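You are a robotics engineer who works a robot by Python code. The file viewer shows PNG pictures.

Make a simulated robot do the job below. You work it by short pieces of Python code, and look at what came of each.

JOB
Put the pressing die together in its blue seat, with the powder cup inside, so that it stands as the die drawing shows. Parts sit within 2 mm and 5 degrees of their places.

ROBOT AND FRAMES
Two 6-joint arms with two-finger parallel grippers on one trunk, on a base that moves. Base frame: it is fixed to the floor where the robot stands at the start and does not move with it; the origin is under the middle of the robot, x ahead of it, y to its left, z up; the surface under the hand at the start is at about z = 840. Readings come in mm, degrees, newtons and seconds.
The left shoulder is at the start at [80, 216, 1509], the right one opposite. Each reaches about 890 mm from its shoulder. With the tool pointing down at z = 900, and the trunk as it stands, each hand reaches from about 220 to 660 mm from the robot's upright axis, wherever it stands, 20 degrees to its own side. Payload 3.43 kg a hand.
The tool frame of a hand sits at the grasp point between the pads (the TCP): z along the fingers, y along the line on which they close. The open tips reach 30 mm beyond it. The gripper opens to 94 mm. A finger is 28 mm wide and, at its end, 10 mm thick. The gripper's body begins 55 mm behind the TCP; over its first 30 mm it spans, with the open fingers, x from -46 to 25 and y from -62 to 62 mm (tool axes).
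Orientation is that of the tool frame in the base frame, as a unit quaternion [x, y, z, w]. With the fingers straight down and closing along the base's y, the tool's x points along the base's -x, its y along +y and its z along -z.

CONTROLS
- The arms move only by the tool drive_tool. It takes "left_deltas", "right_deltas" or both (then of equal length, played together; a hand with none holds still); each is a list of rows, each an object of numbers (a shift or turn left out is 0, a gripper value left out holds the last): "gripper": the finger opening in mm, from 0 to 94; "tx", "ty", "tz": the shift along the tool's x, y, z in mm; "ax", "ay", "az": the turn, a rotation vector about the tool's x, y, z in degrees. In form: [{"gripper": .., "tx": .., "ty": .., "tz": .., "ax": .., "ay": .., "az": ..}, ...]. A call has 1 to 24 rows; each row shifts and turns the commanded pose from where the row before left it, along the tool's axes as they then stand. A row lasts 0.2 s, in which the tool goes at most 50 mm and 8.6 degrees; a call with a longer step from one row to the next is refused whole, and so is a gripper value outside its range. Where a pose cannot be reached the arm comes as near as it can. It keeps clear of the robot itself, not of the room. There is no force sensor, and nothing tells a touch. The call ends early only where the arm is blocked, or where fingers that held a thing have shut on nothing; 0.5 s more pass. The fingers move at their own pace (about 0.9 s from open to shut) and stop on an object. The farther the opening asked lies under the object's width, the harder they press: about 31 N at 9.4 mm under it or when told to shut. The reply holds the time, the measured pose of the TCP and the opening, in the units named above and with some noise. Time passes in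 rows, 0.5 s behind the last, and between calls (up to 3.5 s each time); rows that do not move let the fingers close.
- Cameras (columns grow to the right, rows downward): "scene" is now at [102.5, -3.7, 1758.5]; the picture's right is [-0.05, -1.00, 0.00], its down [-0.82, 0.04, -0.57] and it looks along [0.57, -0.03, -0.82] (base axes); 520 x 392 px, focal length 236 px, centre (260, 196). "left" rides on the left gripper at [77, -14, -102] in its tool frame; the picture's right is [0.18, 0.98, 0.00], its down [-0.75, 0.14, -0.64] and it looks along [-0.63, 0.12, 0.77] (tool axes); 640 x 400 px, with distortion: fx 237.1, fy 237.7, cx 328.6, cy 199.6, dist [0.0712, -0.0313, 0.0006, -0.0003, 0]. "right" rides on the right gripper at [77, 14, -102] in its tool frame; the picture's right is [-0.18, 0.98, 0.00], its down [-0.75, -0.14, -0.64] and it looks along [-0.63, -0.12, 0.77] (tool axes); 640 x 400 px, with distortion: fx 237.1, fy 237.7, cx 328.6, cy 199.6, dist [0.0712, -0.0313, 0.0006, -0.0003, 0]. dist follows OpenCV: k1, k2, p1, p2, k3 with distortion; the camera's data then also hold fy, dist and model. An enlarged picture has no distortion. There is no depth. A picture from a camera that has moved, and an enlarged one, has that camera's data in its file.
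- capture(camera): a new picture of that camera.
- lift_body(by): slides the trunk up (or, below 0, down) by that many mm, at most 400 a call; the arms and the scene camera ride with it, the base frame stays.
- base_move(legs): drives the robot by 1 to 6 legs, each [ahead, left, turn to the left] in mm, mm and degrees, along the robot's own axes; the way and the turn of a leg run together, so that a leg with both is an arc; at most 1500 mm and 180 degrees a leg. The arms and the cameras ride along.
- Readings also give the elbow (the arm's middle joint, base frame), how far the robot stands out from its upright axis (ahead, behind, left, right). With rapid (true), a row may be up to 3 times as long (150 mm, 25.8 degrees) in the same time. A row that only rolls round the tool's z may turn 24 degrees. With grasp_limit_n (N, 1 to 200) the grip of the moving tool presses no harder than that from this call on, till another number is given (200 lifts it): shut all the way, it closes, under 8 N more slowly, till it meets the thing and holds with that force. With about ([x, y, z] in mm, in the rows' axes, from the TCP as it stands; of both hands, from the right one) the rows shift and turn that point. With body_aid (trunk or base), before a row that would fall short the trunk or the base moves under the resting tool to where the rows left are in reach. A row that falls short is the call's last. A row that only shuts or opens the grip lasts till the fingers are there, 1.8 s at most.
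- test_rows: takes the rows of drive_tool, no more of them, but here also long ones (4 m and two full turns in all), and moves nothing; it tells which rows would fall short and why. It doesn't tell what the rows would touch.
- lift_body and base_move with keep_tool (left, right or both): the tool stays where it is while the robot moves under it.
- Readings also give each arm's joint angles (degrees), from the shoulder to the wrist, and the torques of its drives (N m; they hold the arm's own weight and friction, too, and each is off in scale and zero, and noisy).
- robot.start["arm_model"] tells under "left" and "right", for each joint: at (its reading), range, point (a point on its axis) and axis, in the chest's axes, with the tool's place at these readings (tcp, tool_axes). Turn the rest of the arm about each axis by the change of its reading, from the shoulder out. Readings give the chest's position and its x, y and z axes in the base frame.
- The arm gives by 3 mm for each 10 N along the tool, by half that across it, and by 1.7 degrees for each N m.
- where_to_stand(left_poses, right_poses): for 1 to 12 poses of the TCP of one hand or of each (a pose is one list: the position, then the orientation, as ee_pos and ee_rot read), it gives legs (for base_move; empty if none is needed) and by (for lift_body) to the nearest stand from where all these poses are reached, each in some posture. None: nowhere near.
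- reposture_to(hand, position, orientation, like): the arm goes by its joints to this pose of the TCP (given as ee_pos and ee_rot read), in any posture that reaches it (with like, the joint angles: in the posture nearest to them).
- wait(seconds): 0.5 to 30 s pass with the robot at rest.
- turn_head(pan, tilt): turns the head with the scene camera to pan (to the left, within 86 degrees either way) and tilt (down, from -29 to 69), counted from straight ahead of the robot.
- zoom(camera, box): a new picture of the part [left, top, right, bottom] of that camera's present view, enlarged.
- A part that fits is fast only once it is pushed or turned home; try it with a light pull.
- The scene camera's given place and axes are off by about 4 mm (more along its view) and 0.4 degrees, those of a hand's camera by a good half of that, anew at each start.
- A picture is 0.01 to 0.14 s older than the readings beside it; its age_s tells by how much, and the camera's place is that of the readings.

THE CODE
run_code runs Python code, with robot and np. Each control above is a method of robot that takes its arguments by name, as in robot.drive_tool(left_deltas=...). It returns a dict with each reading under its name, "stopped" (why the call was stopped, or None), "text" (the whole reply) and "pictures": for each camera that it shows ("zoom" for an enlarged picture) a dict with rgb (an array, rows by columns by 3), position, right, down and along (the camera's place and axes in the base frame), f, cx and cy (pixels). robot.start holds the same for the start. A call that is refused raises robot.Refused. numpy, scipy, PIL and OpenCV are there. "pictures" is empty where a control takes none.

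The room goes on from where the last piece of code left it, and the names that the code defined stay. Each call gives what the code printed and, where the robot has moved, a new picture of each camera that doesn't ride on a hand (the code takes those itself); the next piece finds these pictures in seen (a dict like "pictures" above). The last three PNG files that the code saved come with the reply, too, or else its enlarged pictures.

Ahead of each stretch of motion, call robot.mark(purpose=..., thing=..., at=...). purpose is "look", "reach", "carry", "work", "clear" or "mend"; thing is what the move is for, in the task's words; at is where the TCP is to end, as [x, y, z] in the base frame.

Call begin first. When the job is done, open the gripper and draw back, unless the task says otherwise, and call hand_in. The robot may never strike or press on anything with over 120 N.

Request:
begin()

```text
The code runs in /workdir/runs/start0.
t: 0.0
left_ee_pos: [602.4, 213.2, 1108.4]
left_ee_rot: [0.0, 1.0, 0.0, 0.0]
left_width: 94.0
left_joint angles: [-0.2, 30.7, 0.0, 83.9, 0.0, -114.6, 0.2]
left_joint torques: [-0.6, 14.32, 0.09, 6.3, 0.11, 0.02, -0.06]
left_elbow: [296.2, 218.1, 1215.5]
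right_ee_pos: [407.6, -214.0, 1000.6]
right_ee_rot: [0.0, 1.0, -0.001, 0.001]
right_width: 93.7
right_joint angles: [-0.3, -3.7, 0.0, 111.3, -0.1, -107.5, 0.2]
right_joint torques: [0.02, 6.41, 0.1, 7.88, -0.05, -0.04, 0.01]
right_elbow: [95.6, -215.3, 1146.5]
trunk travel left (down, up): [-840.0, 0.0]
robot x, y, heading: [-1.2, 3.1, -0.1]
stands out: [647.0, 332.0, 304.0, 305.0]
chest position: [-0.1, 0.2, 1507.7]
chest axes: [[1.0, 0.0, -0.0002], [0.0, 1.0, 0.0], [0.0002, 0.0, 1.0]]
head pan, tilt: [-3.0, 55.5]
at 0 s; pictures: scene
```

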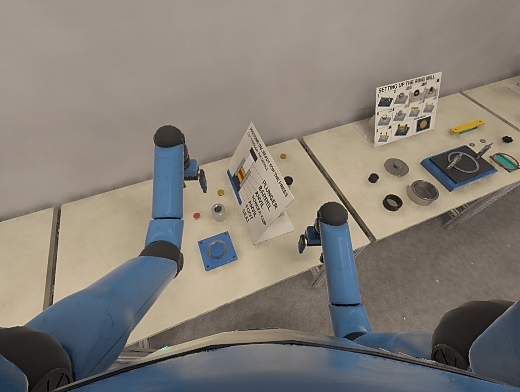

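```python
from PIL import Image
import cv2
print(robot.start.keys())
print(robot.start["text"])
print(robot.start["arm_model"])
def save(p,name,scale=1):
    im=Image.fromarray(np.asarray(p["rgb"]).astype(np.uint8))
    if scale!=1: im=im.resize((int(im.width*scale),int(im.height*scale)),Image.LANCZOS)
    im.save(name)
z=robot.zoom(camera="scene",box=[170,110,330,280]); print({k:(v if k!='rgb' else v.shape) for k,v in z["pictures"]["zoom"].items()})
save(z["pictures"]["zoom"],"z1.png")
l=robot.capture(camera="left"); save(l["pictures"]["left"],"l.png",2)
print({k:(v if k!='rgb' else v.shape) for k,v in l["pictures"]["left"].items()})
r=robot.capture(camera="right"); save(r["pictures"]["right"],"r.png",2)
```

```text
dict_keys(['stopped', 'text', 't', 'left_ee_pos', 'left_ee_rot', 'left_width', 'left_joint angles', 'left_joint torques', 'left_elbow', 'right_ee_pos', 'right_ee_rot', 'right_width', 'right_joint angles', 'right_joint torques', 'right_elbow', 'trunk travel left (down, up)', 'robot x, y, heading', 'stands out', 'chest position', 'chest axes', 'head pan, tilt', 'pictures', 'arm_model'])
t: 0.0
left_ee_pos: [602.4, 213.2, 1108.4]
left_ee_rot: [0.0, 1.0, 0.0, 0.0]
left_width: 94.0
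left_joint angles: [-0.2, 30.7, 0.0, 83.9, 0.0, -114.6, 0.2]
left_joint torques: [-0.6, 14.32, 0.09, 6.3, 0.11, 0.02, -0.06]
left_elbow: [296.2, 218.1, 1215.5]
right_ee_pos: [407.6, -214.0, 1000.6]
right_ee_rot: [0.0, 1.0, -0.001, 0.001]
right_width: 93.7
right_joint angles: [-0.3, -3.7, 0.0, 111.3, -0.1, -107.5, 0.2]
right_joint torques: [0.02, 6.41, 0.1, 7.88, -0.05, -0.04, 0.01]
right_elbow: [95.6, -215.3, 1146.5]
trunk travel left (down, up): [-840.0, 0.0]
robot x, y, heading: [-1.2, 3.1, -0.1]
stands out: [647.0, 332.0, 304.0, 305.0]
chest position: [-0.1, 0.2, 1507.7]
chest axes: [[1.0, 0.0, -0.0002], [0.0, 1.0, 0.0], [0.0002, 0.0, 1.0]]
head pan, tilt: [-3.0, 55.5]
{'left': {'at': [-0.21, 30.72, 0.0, 83.9, 0.0, -114.61, 0.21], 'range': [[-107.0, 107.0], [-66.0, 124.0], [0.0, 0.0], [2.0, 147.0], [-164.0, 164.0], [-115.0, 115.0], [-172.0, 172.0]], 'point': [[79.6, 215.6, 102.1], [79.7, 215.6, 0.2], [135.2, 215.4, -93.2], [296.7, 214.8, -292.4], [404.5, 214.4, -283.7], [600.8, 213.7, -193.7], [600.8, 213.7, -263.7]], 'axis': [[-0.0002, 0.0, 1.0], [-0.0037, -1.0, 0.0], [0.0, 0.0, 0.0], [-0.0037, -1.0, 0.0], [-0.909, 0.0034, -0.4167], [-0.0037, -1.0, 0.0], [-0.0003, 0.0, 1.0]], 'slides': [False, False, False, False, False, False, False], 'tcp': [600.8, 213.7, -398.7], 'tool_axes': [[-1.0, 0.0, -0.0003], [0.0, 1.0, 0.0], [0.0003, 0.0, -1.0]]}, 'right': {'at': [-0.28, -3.69, 0.0, 111.27, -0.07, -107.5, 0.23], 'range': [[-107.0, 107.0], [-66.0, 124.0], [0.0, 0.0], [2.0, 147.0], [-164.0, 164.0], [-115.0, 115.0], [-172.0, 172.0]], 'point': [[79.6, -215.6, 102.1], [79.7, -215.6, 0.2], [72.7, -215.7, -108.3], [93.3, -215.6, -363.8], [201.4, -215.0, -368.4], [407.2, -214.1, -303.2], [407.3, -214.1, -373.2]], 'axis': [[0.0002, 0.0, -1.0], [0.0048, -1.0, 0.0], [0.0, 0.0, 0.0], [0.0048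, -1.0, 0.0], [0.9533, 0.0046, 0.3021], [0.0044, -1.0, 0.0012], [0.0015, -0.0012, -1.0]], 'slides': [False, False, False, False, False, False, False], 'tcp': [407.5, -214.3, -508.2], 'tool_axes': [[-1.0, -0.0005, -0.0015], [-0.0005, 1.0, -0.0012], [0.0015, -0.0012, -1.0]]}}
{'position': array([ 102.5,   -3.7, 1758.5]), 'right': array([-0.0519, -0.9987,  0.    ]), 'down': array([-0.8234,  0.0428, -0.5658]), 'along': array([ 0.5651, -0.0294, -0.8245]), 'f': 545.2, 'cx': 283.1, 'cy': 198.3, 'age_s': 0.126, 'rgb': (392, 520, 3)}
{'position': array([ 524.5,  198.7, 1210.4]), 'right': array([-0.1835,  0.983 , -0.001 ]), 'down': array([0.7537, 0.1413, 0.6419]), 'along': array([ 0.6311,  0.117 , -0.7668]), 'f': 237.1, 'cx': 328.6, 'cy': 199.6, 'fy': 237.7, 'dist': array([ 0.0712, -0.0313,  0.0006, -0.0003,  0.    ]), 'model': 'radial', 'age_s': 0.108, 'rgb': (400, 640, 3)}
at 0 s; pictures: z1.png, l.png, r.png
```

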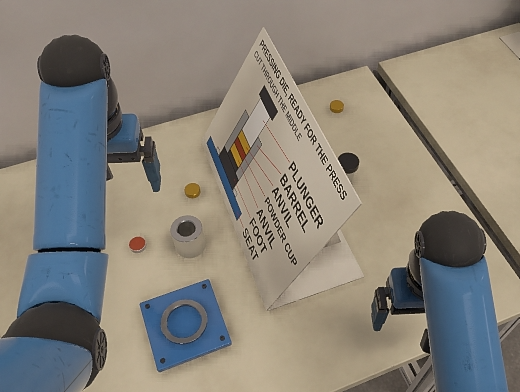

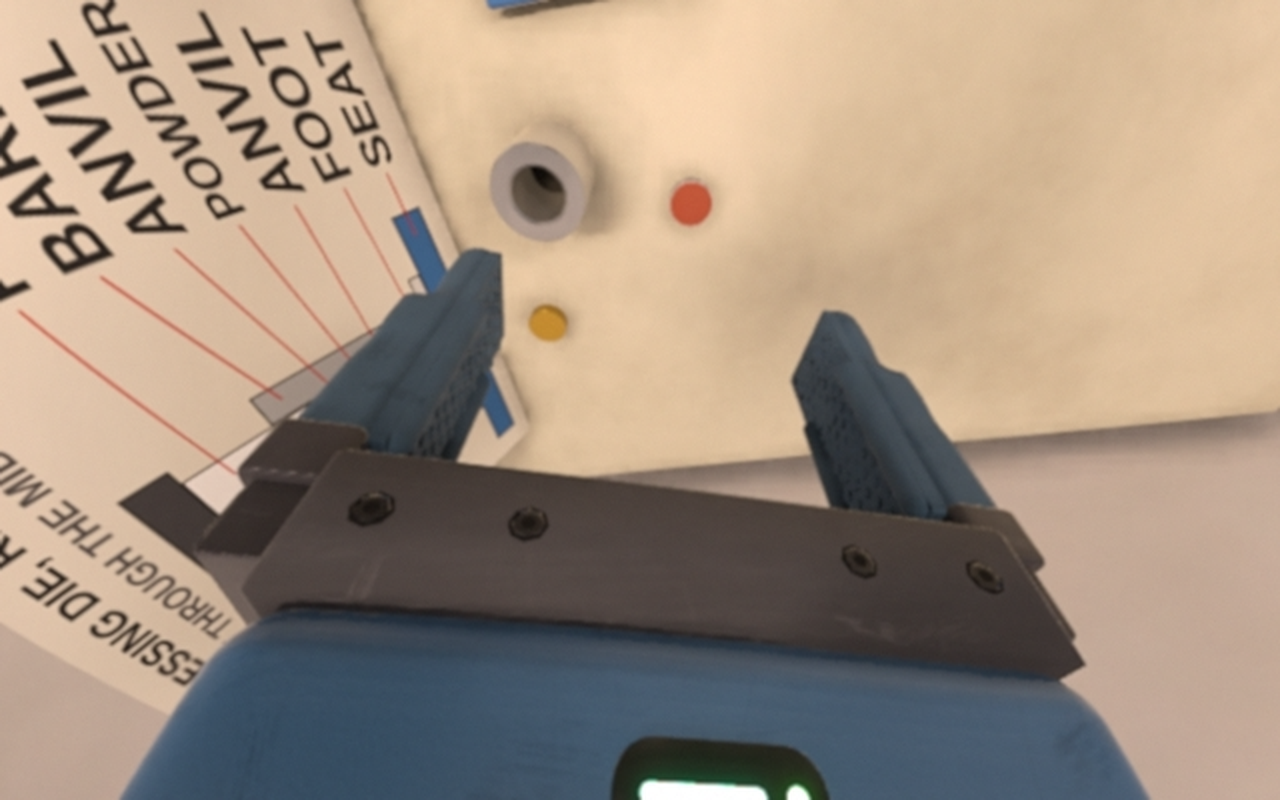

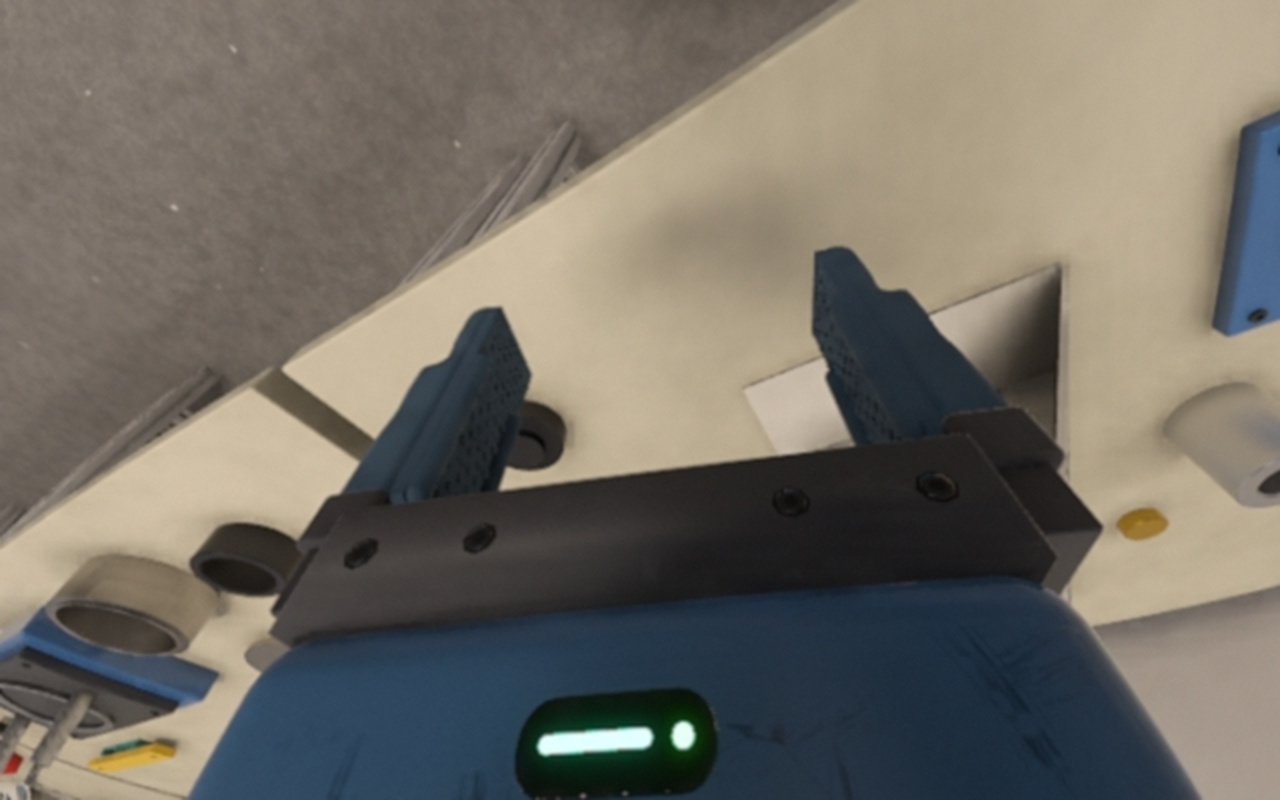

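```python
def zz(cam,box,name=None,scale=2):
    z=robot.zoom(camera=cam,box=box)["pictures"]["zoom"]
    if name: save(z,name,scale)
    return z
Z1=zz("scene",[215,130,315,205],"z1.png")
Z2=zz("scene",[180,180,280,280],"z2.png")
Z3=zz("scene",[260,130,380,230],"z3.png")
```

```text
at 0 s; pictures: z1.png, z2.png, z3.png
```

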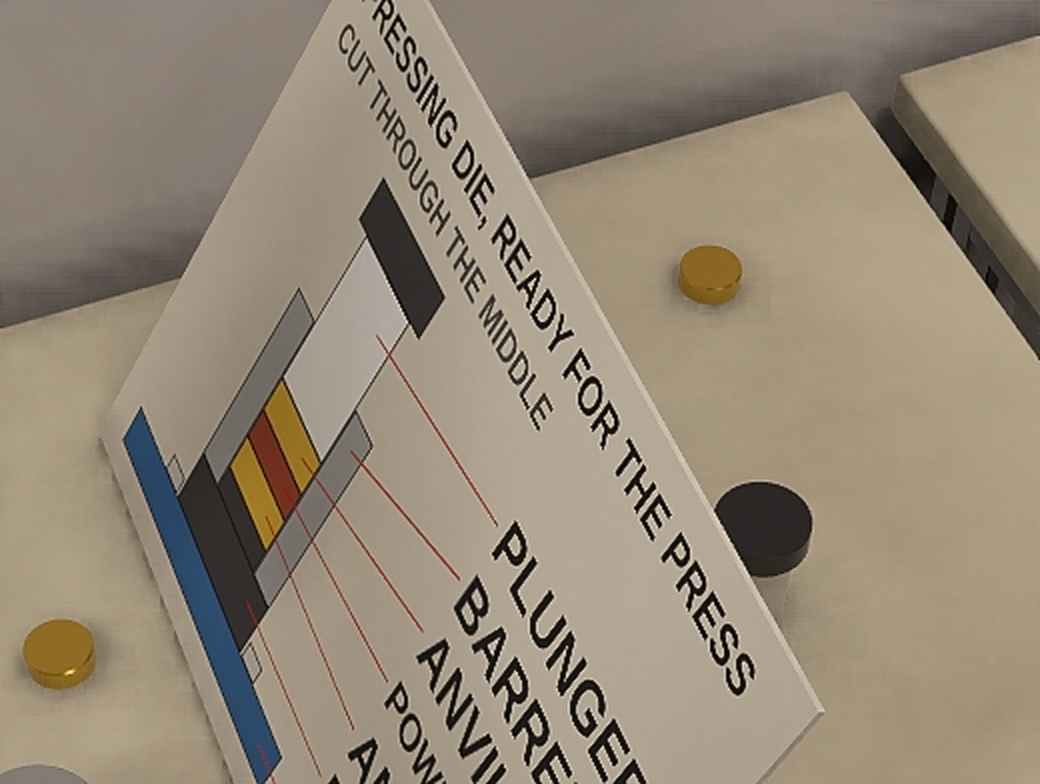

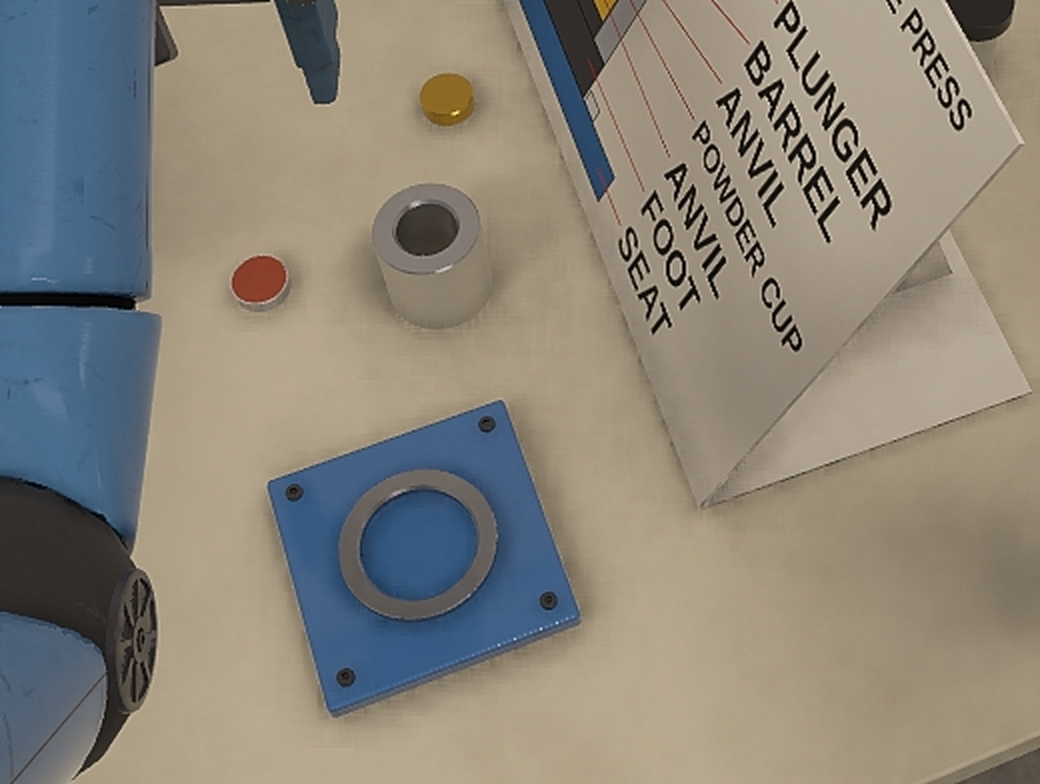

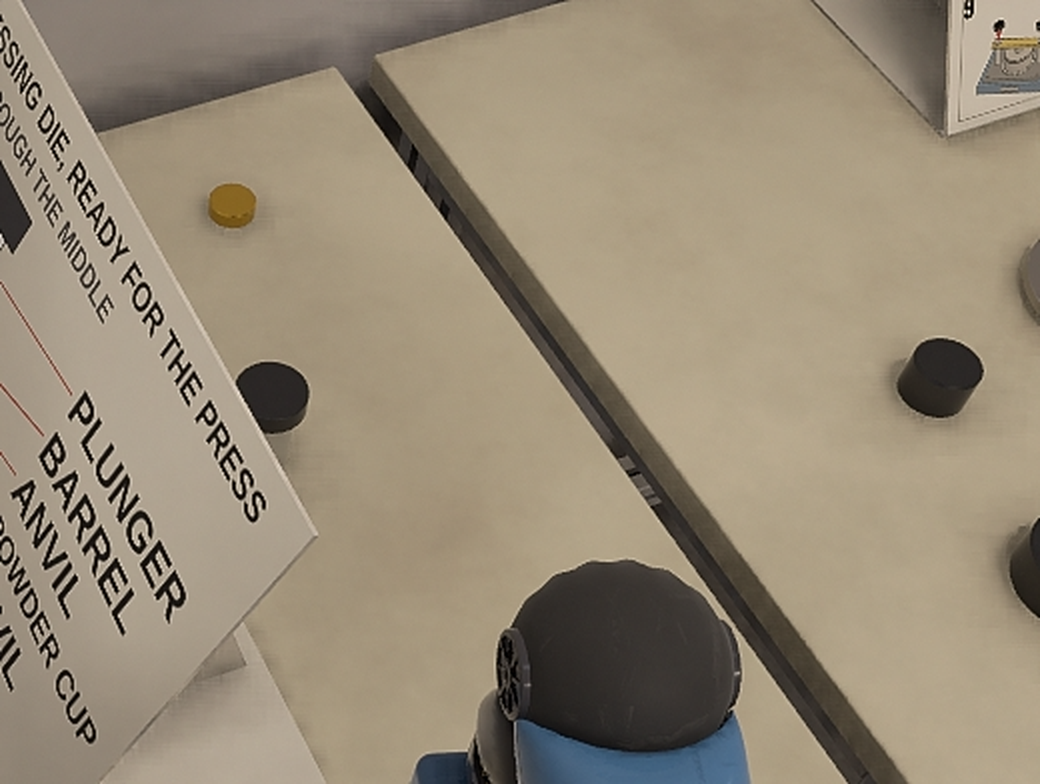

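```python
ZR=zz("right",[215,170,325,260],"z1.png")
ZD=zz("scene",[215,115,315,250],"z2.png")
print({k:(v if k!='rgb' else v.shape) for k,v in ZD.items()})
ZL=zz("left",[230,40,390,190],"z3.png")
```

```text
{'position': array([ 102.5,   -3.7, 1758.5]), 'right': array([-0.0519, -0.9987,  0.    ]), 'down': array([-0.8234,  0.0428, -0.5658]), 'along': array([ 0.5651, -0.0294, -0.8245]), 'f': 686.5, 'cx': 245.5, 'cy': 235.2, 'age_s': 0.126, 'rgb': (392, 520, 3)}
at 0 s; pictures: z1.png, z2.png, z3.png
```

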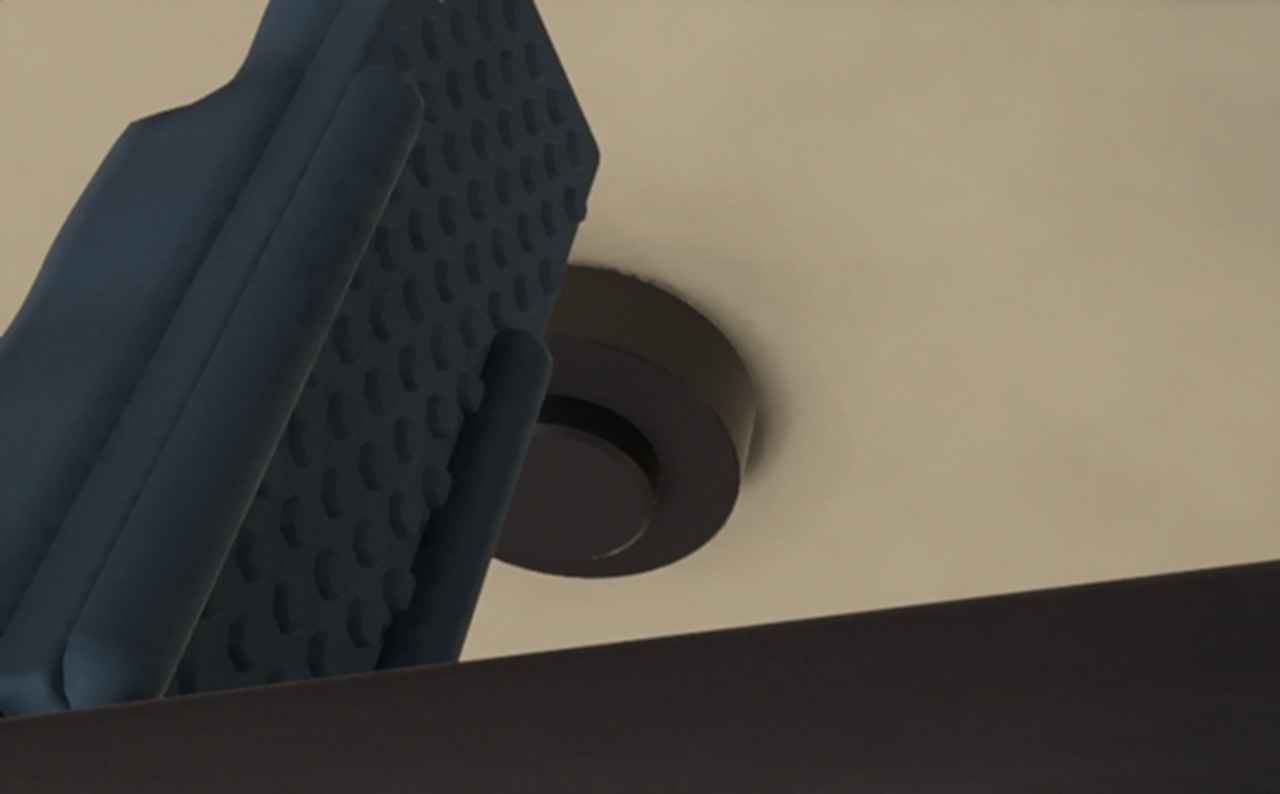

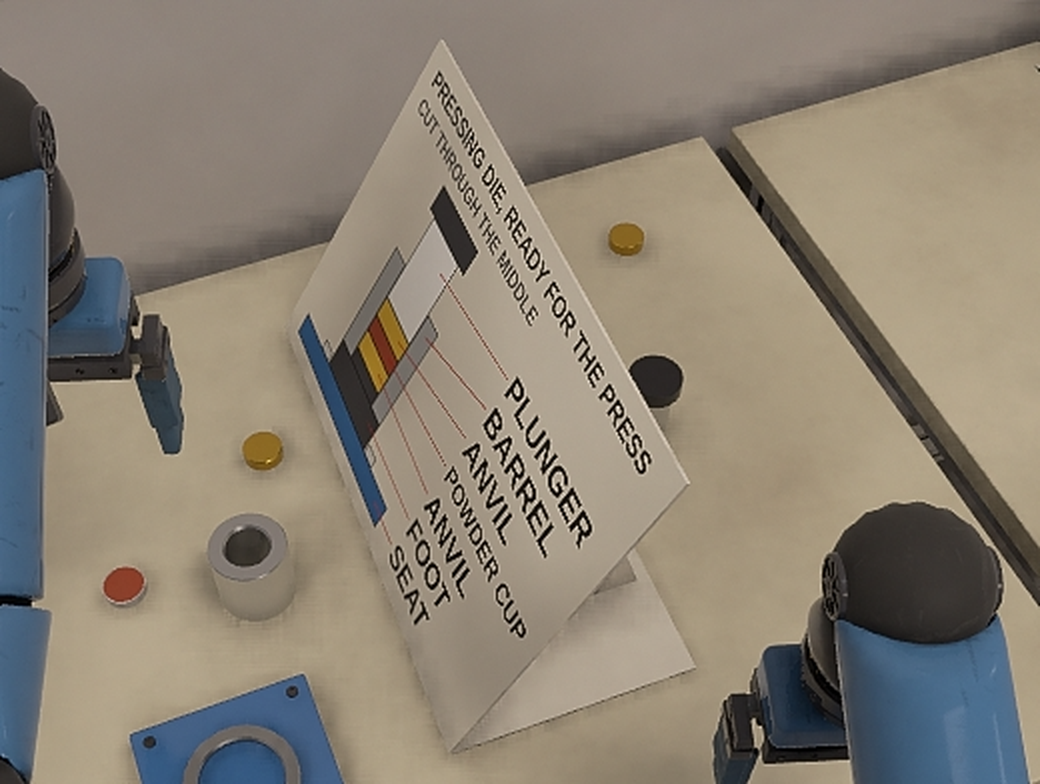

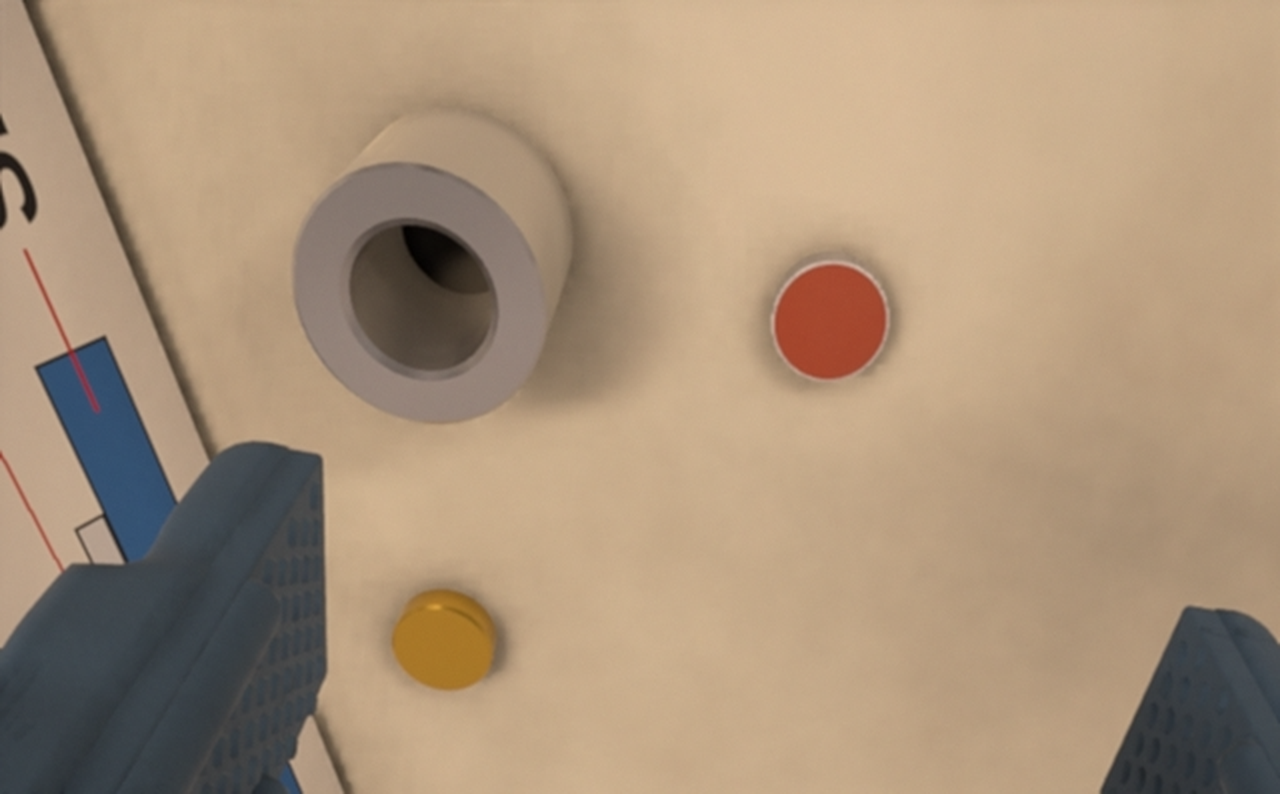

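```python
from scipy.spatial.transform import Rotation as Rot
from scipy.optimize import least_squares
np.set_printoptions(precision=2,suppress=True,linewidth=150)
def ray(p,u,v):
    x=(u-p['cx'])/p['f']; y=(v-p['cy'])/p.get('fy',p['f'])
    if 'dist' in p and p['dist'] is not None and np.any(p['dist']):
        q=cv2.undistortPoints(np.array([[[x,y]]],float),np.eye(3),np.array(p['dist'],float))[0,0]; x,y=q
    d=np.array(p['right'])*x+np.array(p['down'])*y+np.array(p['along'])
    return np.array(p['position'],float),d/np.linalg.norm(d)
def onz(p,u,v,z):
    o,d=ray(p,u,v); return o+d*(z-o[2])/d[2]
def tri(*rays):
    A=np.zeros((3,3));b=np.zeros(3)
    for o,d in rays:
        M=np.eye(3)-np.outer(d,d);A+=M;b+=M@o
    X=np.linalg.solve(A,b)
    return X,[round(float(np.linalg.norm(np.cross(X-o,d))),2) for o,d in rays]
def proj(p,X):
    X=np.atleast_2d(X)-np.array(p['position'])
    z=X@np.array(p['along']);x=X@np.array(p['right'])/z;y=X@np.array(p['down'])/z
    if 'dist' in p and p['dist'] is not None and np.any(p['dist']):
        k1,k2,p1,p2,k3=p['dist'];r2=x*x+y*y;k=1+k1*r2+k2*r2**2+k3*r2**3
        x,y=x*k+2*p1*x*y+p2*(r2+2*x*x),y*k+p1*(r2+2*y*y)+2*p2*x*y
    return np.stack([x*p['f']+p['cx'],y*p.get('fy',p['f'])+p['cy']],1)
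print({k:(v if k!='rgb' else v.shape) for k,v in ZL.items()})
print('cup',tri(ray(Z2,259/2,278/2),ray(ZL,830/2,321/2)))
print('barrel',tri(ray(Z2,427/2,228/2),ray(ZL,422/2,298/2)))
print('anvil',tri(ray(Z2,446/2,94/2),ray(ZL,443/2,647/2)))
print('seat corner',[onz(Z2,u/2,v/2,852) for u,v in [(268,482),(503,400),(581,617),(332,712)]])
print('seat ring',onz(Z2,418/2,544/2,858))
print('card base',[onz(ZD,u/2,v/2,840) for u,v in [(452,752),(289,335),(695,668)]])
print('anvil2',onz(ZD,626/2,235/2,852),'plunger',onz(ZD,656/2,375/2,910))
print('foot',onz(ZR,570/2,490/2,865))
print('table edge',[onz(robot.start['pictures']['scene'],u,v,840) for u,v in [(125,345),(320,264),(370,243),(297,138),(62,204)]])
```

```text
{'position': array([ 524.5,  198.7, 1210.4]), 'right': array([-0.18,  0.98, -0.  ]), 'down': array([0.75, 0.14, 0.64]), 'along': array([ 0.63,  0.12, -0.77]), 'f': 644.5, 'cx': 369.3, 'cy': 422.5, 'age_s': 0.108, 'rgb': (397, 640, 3)}
cup (array([629.71, 243.81, 861.3 ]), [1.38, 1.38])
barrel (array([628.11, 145.11, 907.92]), [0.15, 0.15])
anvil (array([748.7 , 146.36, 862.44]), [0.02, 0.02])
seat corner [array([510.74, 230.69, 852.  ]), array([551.78, 108.9 , 852.  ]), array([429.55,  66.81, 852.  ]), array([388.27, 187.94, 852.  ])]
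seat ring [469.96 149.44 858.  ]
card base [array([490.87,   3.86, 840.  ]), array([883.87, 131.69, 840.  ]), array([ 547.48, -177.71,  840.  ])]
anvil2 [ 976.2  -171.84  852.  ] plunger [ 768.25 -168.38  910.  ]
foot [ 556.99 -336.7   865.  ]
table edge [array([161.41, 437.93, 840.  ]), array([ 395.64, -255.42,  840.  ]), array([ 472.3 , -479.72,  840.  ]), array([1119.21, -266.53,  840.  ]), array([734.73, 876.56, 840.  ])]
at 0 s; pictures: none, as the robot has not moved
```

```python
# card corners in scene px
def z2s(z,u,v): return ((u-z['cx'])/z['f']*236+260,(v-z['cy'])/z['f']*236+196)
cor=[z2s(ZD,u/2,v/2) for u,v in [(441,41),(688,484),(452,751),(288,333)]]
print(cor)
S0=robot.start['pictures']['scene']; print({k:(v if k!='rgb' else v.shape) for k,v in S0.items()})
ZA=zz("scene",[205,140,292,205])
ZB=zz("scene",[205,160,292,225])
def rect(z,W=2100,H=1485):
    src=np.float32([[(u-260)/236*z['f']+z['cx']-.5,(v-196)/236*z['f']+z['cy']-.5] for u,v in cor])
    M=cv2.getPerspectiveTransform(src,np.float32([[0,0],[W,0],[W,H],[0,H]]))
    return cv2.warpPerspective(z['rgb'],M,(W,H),flags=cv2.INTER_CUBIC)
a=rect(ZA);b=rect(ZB)
m=cv2.erode((a.sum(2)>0).astype(np.uint8),np.ones((15,15)))>0
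c=np.where(m[...,None],a,b)
Image.fromarray(c[200:1485,0:1300]).save('z1.png')
# card geometry
B0=onz(S0,*cor[2],850);B1=onz(S0,*cor[3],850)
e=(B1-B0)/np.linalg.norm(B1-B0)
print(B0,B1,np.linalg.norm(B1-B0),np.degrees(np.arctan2(e[1],e[0])))
for k,B in ((1,B0),(0,B1)):
    o,d=ray(S0,*cor[k]);t=((B-o)@e)/(d@e);print(o+t*d,np.linalg.norm(o+t*d-B))
```

```text
[(251.4056809905317, 122.19198834668609), (293.86161689730517, 198.3376547705754), (253.29643117261472, 244.2313182811362), (225.10706482155862, 172.38281136198106)]
{'position': array([ 102.5,   -3.7, 1758.5]), 'right': array([-0.05, -1.  ,  0.  ]), 'down': array([-0.82,  0.04, -0.57]), 'along': array([ 0.57, -0.03, -0.82]), 'f': 236.4, 'cx': 260.0, 'cy': 196.0, 'age_s': 0.126, 'rgb': (392, 520, 3)}
[487.75   3.7  850.  ] [877.38 130.84 850.  ] 409.85199877556465 18.073084523228808
[ 534.27 -138.87 1106.28] 296.931149509564
[ 923.38  -10.13 1113.15] 302.06102527081964
at 0 s; pictures: z1.png
```

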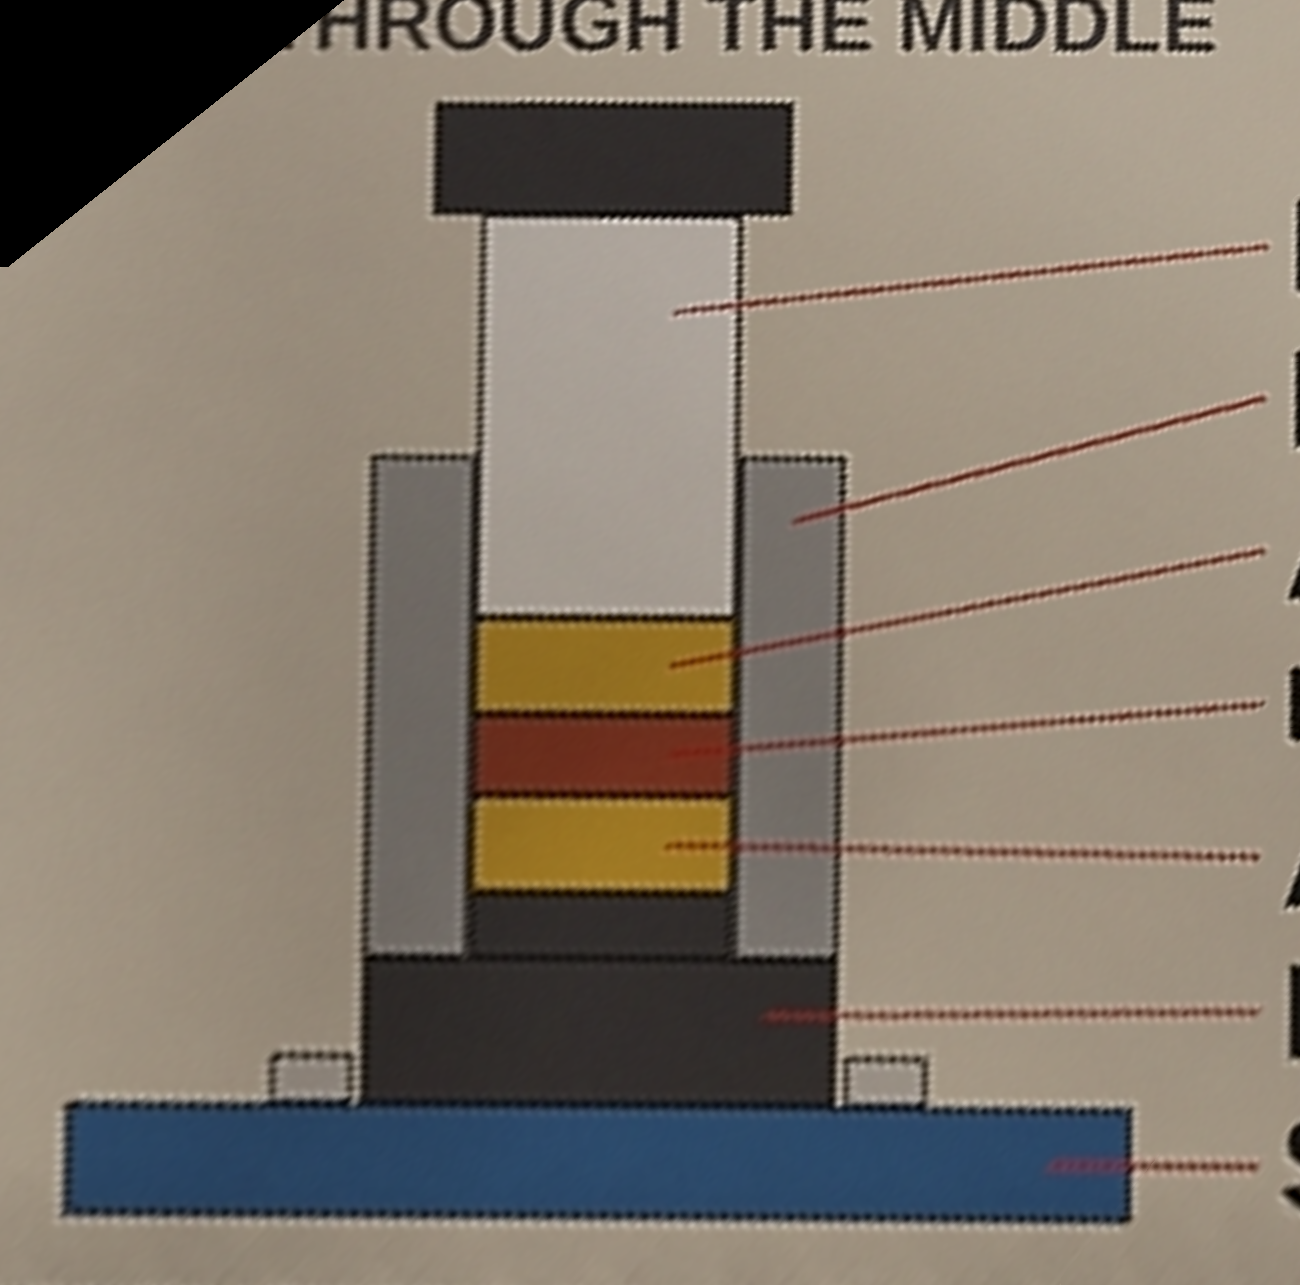

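```python
def Rdown(yaw,tilt=0):
    # yaw: heading of hand about base z; tilt: fingers lean forward (away from robot)
    return Rot.from_euler('z',yaw,degrees=True)*Rot.from_euler('y',-tilt,degrees=True)*Rot.from_quat([0,1,0,0])
def P(p,yaw,tilt=0): return [float(x) for x in list(p)+list(Rdown(yaw,tilt).as_quat())]
def wts(**k):
    try:
        r=robot.where_to_stand(**k); print(r['text'] if isinstance(r,dict) else r)
    except Exception as e: print('ERR',e)
wts(right_poses=[P([976,-172,878],18)])
wts(right_poses=[P([976,-172,878],18,20)])
wts(right_poses=[P([976,-172,878],18),P([768,-168,920],18),P([557,-337,885],18),P([470,150,900],60),P([470,150,1020],60)],left_poses=[P([749,146,878],18),P([630,244,878],18),P([470,150,915],18),P([470,150,1000],18)])
wts(right_poses=[P([976,-172,878],18,25),P([768,-168,920],18),P([557,-337,885],18),P([470,150,900],60),P([470,150,1020],60)],left_poses=[P([749,146,878],18),P([630,244,878],18),P([470,150,915],18),P([470,150,1000],18)])
wts(right_poses=[P([1060,-150,878],18)])
a=zz("scene",[280,220,420,330],"z1.png")
b=zz("scene",[80,290,220,392],"z2.png")
c=zz("right",[0,0,330,280],"z3.png")
```

```text
legs: [[225.0, -150.0, 0.0], [0.0, 0.0, 30.0]]
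by: -300.0
legs: [[225.0, -150.0, 0.0], [0.0, 0.0, 30.0]]
by: -300.0
legs: None
by: None
legs: None
by: None
legs: None
by: None
at 0 s; pictures: scene, z1.png, z2.png, z3.png
```

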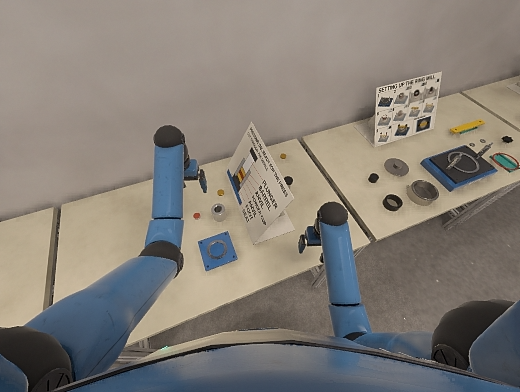

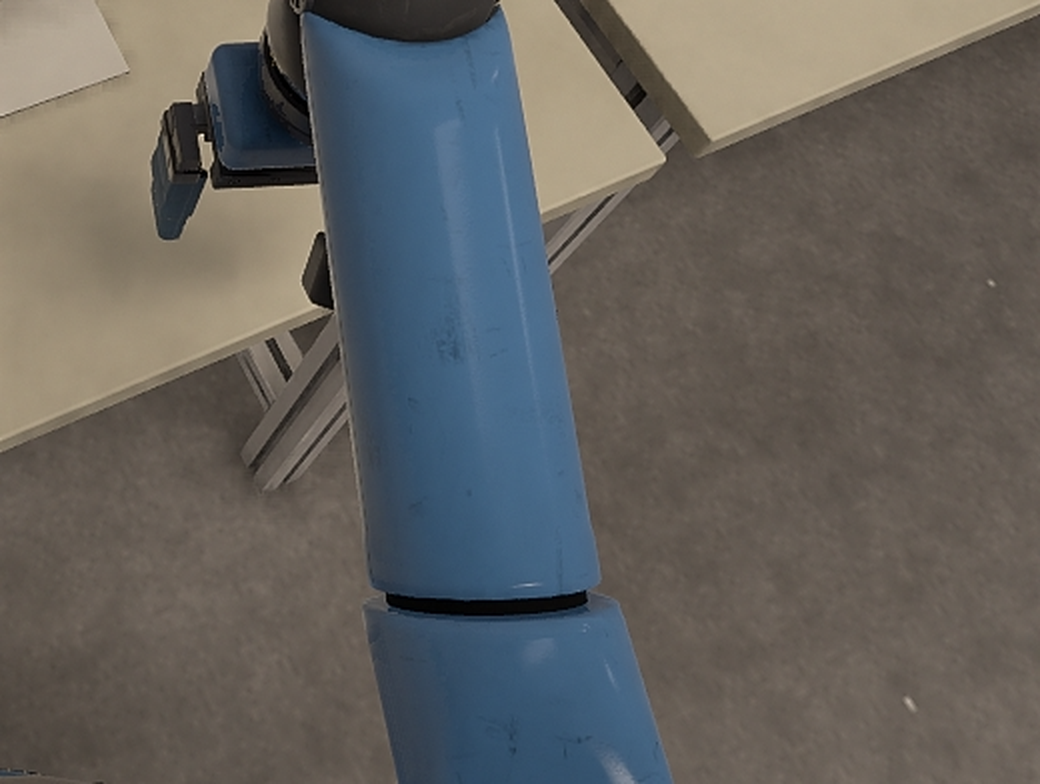

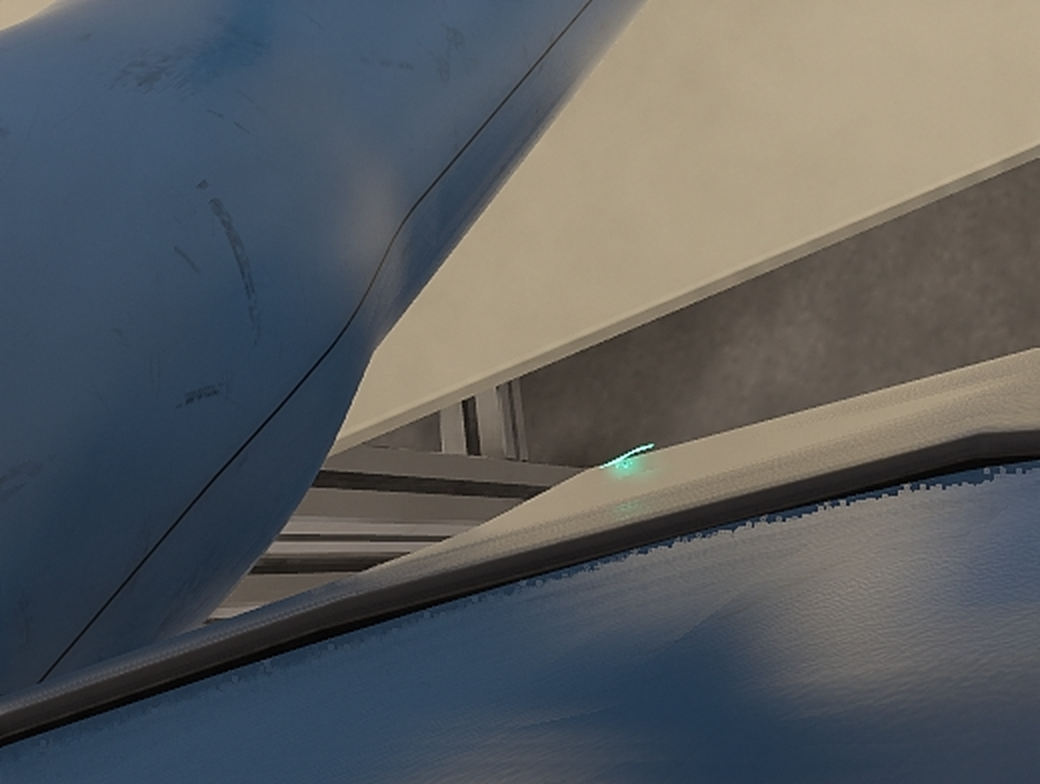

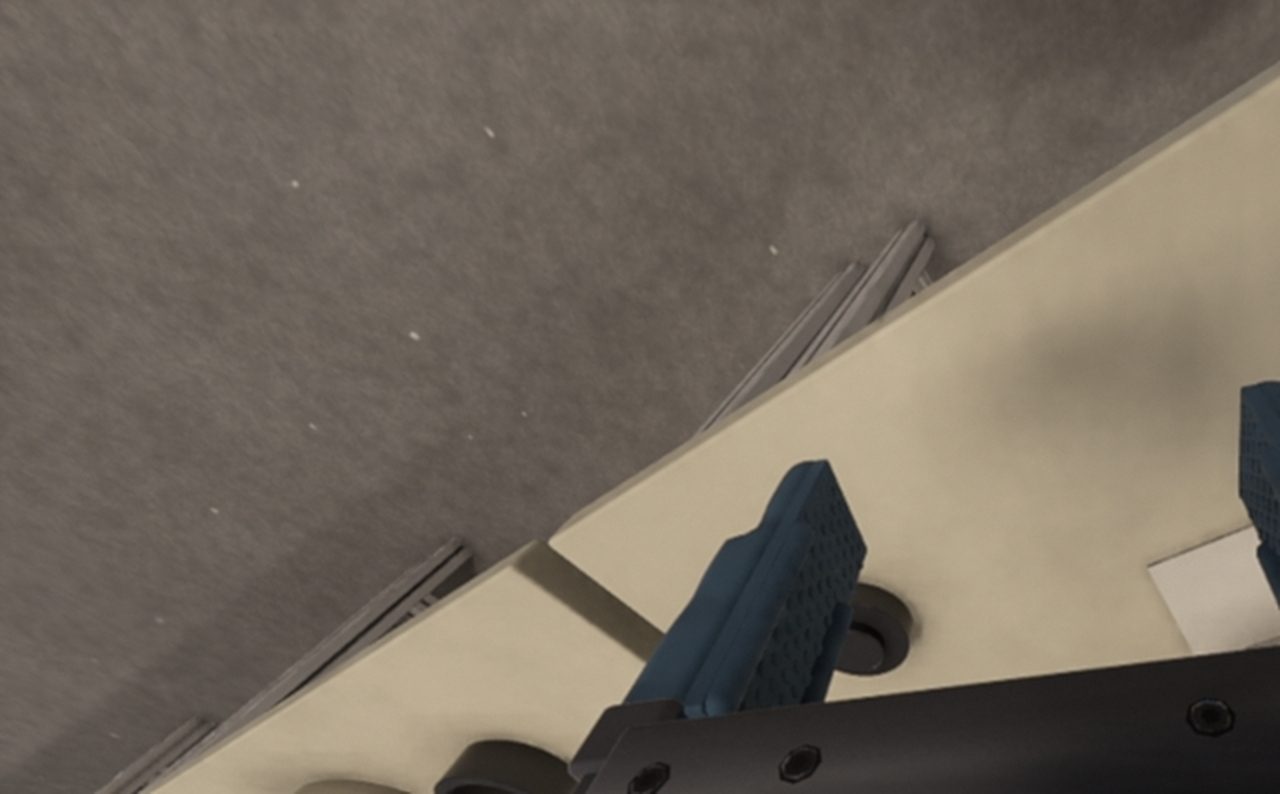

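```python
TH=np.radians(18.3); nT=np.array([np.cos(TH),np.sin(TH)]); lT=np.array([-np.sin(TH),np.cos(TH)])
def tc(p): return np.array([p[:2]@nT,p[:2]@lT,p[2]])
print('leg',tc(onz(a,262/2,490/2,0)),tc(onz(a,240/2,457/2,0)),'corner',tc(onz(a,667/2,157/2,848)),tc(onz(a,0,440/2,848)))
print('corner tri',tri(ray(a,667/2,157/2),ray(c,549/2,542/2)))
print('cardfoot tri',tri(ray(a,129/2,72/2),ray(c,1148/2,566/2)))
AM=robot.start['arm_model']
def fk(hand,q):
    m=AM[hand];R=np.eye(3);t=np.zeros(3);pts=[]
    for i in range(7):
        ax=np.array(m['axis'][i]);p=np.array(m['point'][i]);pts.append(R@p+t)
        if not ax.any(): continue
        Ri=Rot.from_rotvec(ax/np.linalg.norm(ax)*np.radians(q[i]-m['at'][i])).as_matrix()
        t=R@(p-Ri@p)+t;R=R@Ri
    return R@np.array(m['tcp'])+t,R@np.array(m['tool_axes']).T,pts
def ik(hand,p,R,q0=None):
    m=AM[hand];idx=[0,1,3,4,5,6];lo=np.array([m['range'][i][0] for i in idx]);hi=np.array([m['range'][i][1] for i in idx])
    lo[2]=13
    q0=np.array(m['at'] if q0 is None else q0,float)
    def f(x):
        q=np.zeros(7);q[idx]=x;pp,RR,_=fk(hand,q)
        return np.r_[pp-p,300*Rot.from_matrix(RR@R.as_matrix().T).as_rotvec()]
    s=least_squares(f,np.clip(q0[idx],lo+.01,hi-.01),bounds=(lo,hi));q=np.zeros(7);q[idx]=s.x
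    return q,np.linalg.norm(s.fun)
parts=dict(seat=[470,150],barrel=[628,145],cup=[630,244],a1=[749,146],a2=[968,-170],pl=[767,-168],foot=[552,-334])
for sd,sl,hd in [(150,-220,0),(140,-220,4)]:
  for h in (0,100,200,260):
    print('stand',sd,sl,hd,'down',h)
    for hand,k,zs,yaw,tilt in [('right','foot',[886,950],0,0),('right','seat',[900,1020],55,0),('right','a2',[880,930],0,0),('right','pl',[925,960],0,0),('left','cup',[880,990],0,0),('left','a1',[880,990],0,0),('left','barrel',[905,1000],0,0),('left','seat',[930,1020],0,0)]:
        o=[]
        for z in zs:
            t=tc(np.array(parts[k]+[z],float))-[sd,sl,1508-h]; t=Rot.from_euler('z',-hd,degrees=True).apply(t)
            q,e=ik(hand,t,Rdown(yaw,tilt));o.append(f"{t.round()} e={e:.0f} el={q[3]:.0f} w={q[5]:.0f}")
        print('  ',hand,k,*o)
```

```text
leg [ 337.09 -539.87    0.  ] [ 373.26 -534.55    0.  ] corner [ 298.77 -603.74  848.  ] [ 292.98 -180.73  848.  ]
corner tri (array([ 480.45, -487.91,  831.58]), [0.51, 0.51])
cardfoot tri (array([ 546.6 , -177.63,  841.72]), [0.36, 0.36])
stand 150 -220 0 down 0
   right foot [ 269. -270. -622.] e=0 el=108 w=-84 [ 269. -270. -558.] e=0 el=120 w=-95
   right seat [ 343.  215. -608.] e=0 el=51 w=-79 [ 343.  215. -488.] e=0 el=77 w=-102
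   right a2 [ 716. -245. -628.] e=71 el=13 w=-56 [ 716. -245. -578.] e=47 el=13 w=-62
   right pl [ 525. -180. -583.] e=0 el=75 w=-90 [ 525. -180. -548.] e=0 el=82 w=-96
   left cup [ 525.  254. -628.] e=0 el=64 w=-81 [ 525.  254. -518.] e=0 el=87 w=-102
   left a1 [ 607.  123. -628.] e=0 el=20 w=-63 [ 607.  123. -518.] e=0 el=62 w=-93
   left barrel [ 492.  160. -603.] e=0 el=78 w=-88 [ 492.  160. -508.] e=0 el=95 w=-105
   left seat [ 343.  215. -578.] e=0 el=109 w=-94 [ 343.  215. -488.] e=0 el=124 w=-111
stand 150 -220 0 down 100
   right foot [ 269. -270. -522.] e=0 el=127 w=-101 [ 269. -270. -458.] e=0 el=137 w=-114
   right seat [ 343.  215. -508.] e=0 el=74 w=-99 [ 343.  215. -388.] e=14 el=88 w=-115
   right a2 [ 716. -245. -528.] e=26 el=13 w=-67 [ 716. -245. -478.] e=8 el=13 w=-73
   right pl [ 525. -180. -483.] e=0 el=92 w=-108 [ 525. -180. -448.] e=0 el=97 w=-113
   left cup [ 525.  254. -528.] e=0 el=85 w=-100 [ 525.  254. -418.] e=15 el=99 w=-115
   left a1 [ 607.  123. -528.] e=0 el=60 w=-91 [ 607.  123. -418.] e=0 el=78 w=-110
   left barrel [ 492.  160. -503.] e=0 el=96 w=-106 [ 492.  160. -408.] e=31 el=107 w=-115
   left seat [ 343.  215. -478.] e=0 el=125 w=-113 [ 343.  215. -388.] e=53 el=137 w=-115
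stand 150 -220 0 down 200
   right foot [ 269. -270. -422.] e=20 el=142 w=-115 [ 269. -270. -358.] e=64 el=147 w=-115
   right seat [ 343.  215. -408.] e=0 el=87 w=-115 [ 343.  215. -288.] e=80 el=90 w=-115
   right a2 [ 716. -245. -428.] e=0 el=31 w=-87 [ 716. -245. -378.] e=0 el=43 w=-98
   right pl [ 525. -180. -383.] e=40 el=102 w=-115 [ 525. -180. -348.] e=64 el=104 w=-115
   left cup [ 525.  254. -428.] e=8 el=98 w=-115 [ 525.  254. -318.] e=84 el=106 w=-115
   left a1 [ 607.  123. -428.] e=0 el=77 w=-108 [ 607.  123. -318.] e=44 el=81 w=-115
   left barrel [ 492.  160. -403.] e=34 el=107 w=-115 [ 492.  160. -308.] e=100 el=115 w=-115
   left seat [ 343.  215. -378.] e=60 el=138 w=-115 [ 343.  215. -288.] e=121 el=147 w=-115
stand 150 -220 0 down 260
   right foot [ 269. -270. -362.] e=61 el=147 w=-115 [ 269. -270. -298.] e=116 el=147 w=-115
   right seat [ 343.  215. -348.] e=41 el=89 w=-115 [ 343.  215. -228.] e=117 el=89 w=-115
   right a2 [ 716. -245. -368.] e=0 el=45 w=-99 [ 716. -245. -318.] e=0 el=51 w=-107
   right pl [ 525. -180. -323.] e=81 el=106 w=-115 [ 525. -180. -288.] e=104 el=108 w=-115
   left cup [ 525.  254. -368.] e=50 el=103 w=-115 [ 525.  254. -258.] e=124 el=109 w=-115
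   left a1 [ 607.  123. -368.] e=11 el=81 w=-115 [ 607.  123. -258.] e=80 el=79 w=-115
   left barrel [ 492.  160. -343.] e=76 el=112 w=-115 [ 492.  160. -248.] e=140 el=119 w=-115
   left seat [ 343.  215. -318.] e=100 el=146 w=-115 [ 343.  215. -228.] e=167 el=147 w=-115
stand 140 -220 4 down 0
   right foot [ 260. -289. -622.] e=0 el=108 w=-84 [ 260. -289. -558.] e=0 el=121 w=-95
   right seat [ 367.  190. -608.] e=0 el=54 w=-80 [ 367.  190. -488.] e=0 el=79 w=-103
   right a2 [ 707. -295. -628.] e=67 el=13 w=-56 [ 707. -295. -578.] e=43 el=13 w=-62
   right pl [ 522. -217. -583.] e=0 el=76 w=-90 [ 522. -217. -548.] e=0 el=83 w=-97
   left cup [ 551.  216. -628.] e=0 el=57 w=-78 [ 551.  216. -518.] e=0 el=81 w=-100
   left a1 [ 624.   80. -628.] e=17 el=13 w=-58 [ 624.   80. -518.] e=0 el=53 w=-89
   left barrel [ 512.  125. -603.] e=0 el=72 w=-86 [ 512.  125. -508.] e=0 el=90 w=-104
   left seat [ 367.  190. -578.] e=0 el=105 w=-95 [ 367.  190. -488.] e=0 el=120 w=-111
stand 140 -220 4 down 100
   right foot [ 260. -289. -522.] e=0 el=127 w=-101 [ 260. -289. -458.] e=0 el=137 w=-114
   right seat [ 367.  190. -508.] e=0 el=76 w=-99 [ 367.  190. -388.] e=17 el=90 w=-115
   right a2 [ 707. -295. -528.] e=22 el=13 w=-67 [ 707. -295. -478.] e=4 el=13 w=-73
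   right pl [ 522. -217. -483.] e=0 el=93 w=-108 [ 522. -217. -448.] e=0 el=98 w=-114
   left cup [ 551.  216. -528.] e=0 el=79 w=-98 [ 551.  216. -418.] e=7 el=94 w=-115
   left a1 [ 624.   80. -528.] e=0 el=50 w=-87 [ 624.   80. -418.] e=0 el=70 w=-107
   left barrel [ 512.  125. -503.] e=0 el=90 w=-105 [ 512.  125. -408.] e=24 el=101 w=-115
   left seat [ 367.  190. -478.] e=0 el=122 w=-113 [ 367.  190. -388.] e=55 el=133 w=-115
stand 140 -220 4 down 200
   right foot [ 260. -289. -422.] e=19 el=142 w=-115 [ 260. -289. -358.] e=64 el=147 w=-115
   right seat [ 367.  190. -408.] e=3 el=89 w=-115 [ 367.  190. -288.] e=84 el=93 w=-115
   right a2 [ 707. -295. -428.] e=0 el=35 w=-89 [ 707. -295. -378.] e=0 el=46 w=-99
   right pl [ 522. -217. -383.] e=41 el=103 w=-115 [ 522. -217. -348.] e=66 el=105 w=-115
   left cup [ 551.  216. -428.] e=0 el=93 w=-115 [ 551.  216. -318.] e=76 el=99 w=-115
   left a1 [ 624.   80. -428.] e=0 el=69 w=-105 [ 624.   80. -318.] e=27 el=75 w=-115
   left barrel [ 512.  125. -403.] e=27 el=101 w=-115 [ 512.  125. -308.] e=93 el=108 w=-115
   left seat [ 367.  190. -378.] e=62 el=134 w=-115 [ 367.  190. -288.] e=123 el=145 w=-115
stand 140 -220 4 down 260
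   right foot [ 260. -289. -362.] e=61 el=147 w=-115 [ 260. -289. -298.] e=116 el=147 w=-115
   right seat [ 367.  190. -348.] e=45 el=91 w=-115 [ 367.  190. -228.] e=121 el=93 w=-115
   right a2 [ 707. -295. -368.] e=0 el=47 w=-101 [ 707. -295. -318.] e=0 el=53 w=-108
   right pl [ 522. -217. -323.] e=83 el=107 w=-115 [ 522. -217. -288.] e=106 el=109 w=-115
   left cup [ 551.  216. -368.] e=42 el=97 w=-115 [ 551.  216. -258.] e=115 el=102 w=-115
   left a1 [ 624.   80. -368.] e=0 el=75 w=-114 [ 624.   80. -258.] e=62 el=70 w=-115
   left barrel [ 512.  125. -343.] e=69 el=106 w=-115 [ 512.  125. -248.] e=132 el=111 w=-115
   left seat [ 367.  190. -318.] e=103 el=141 w=-115 [ 367.  190. -228.] e=165 el=147 w=-115
at 0 s; pictures: none, as the robot has not moved
```

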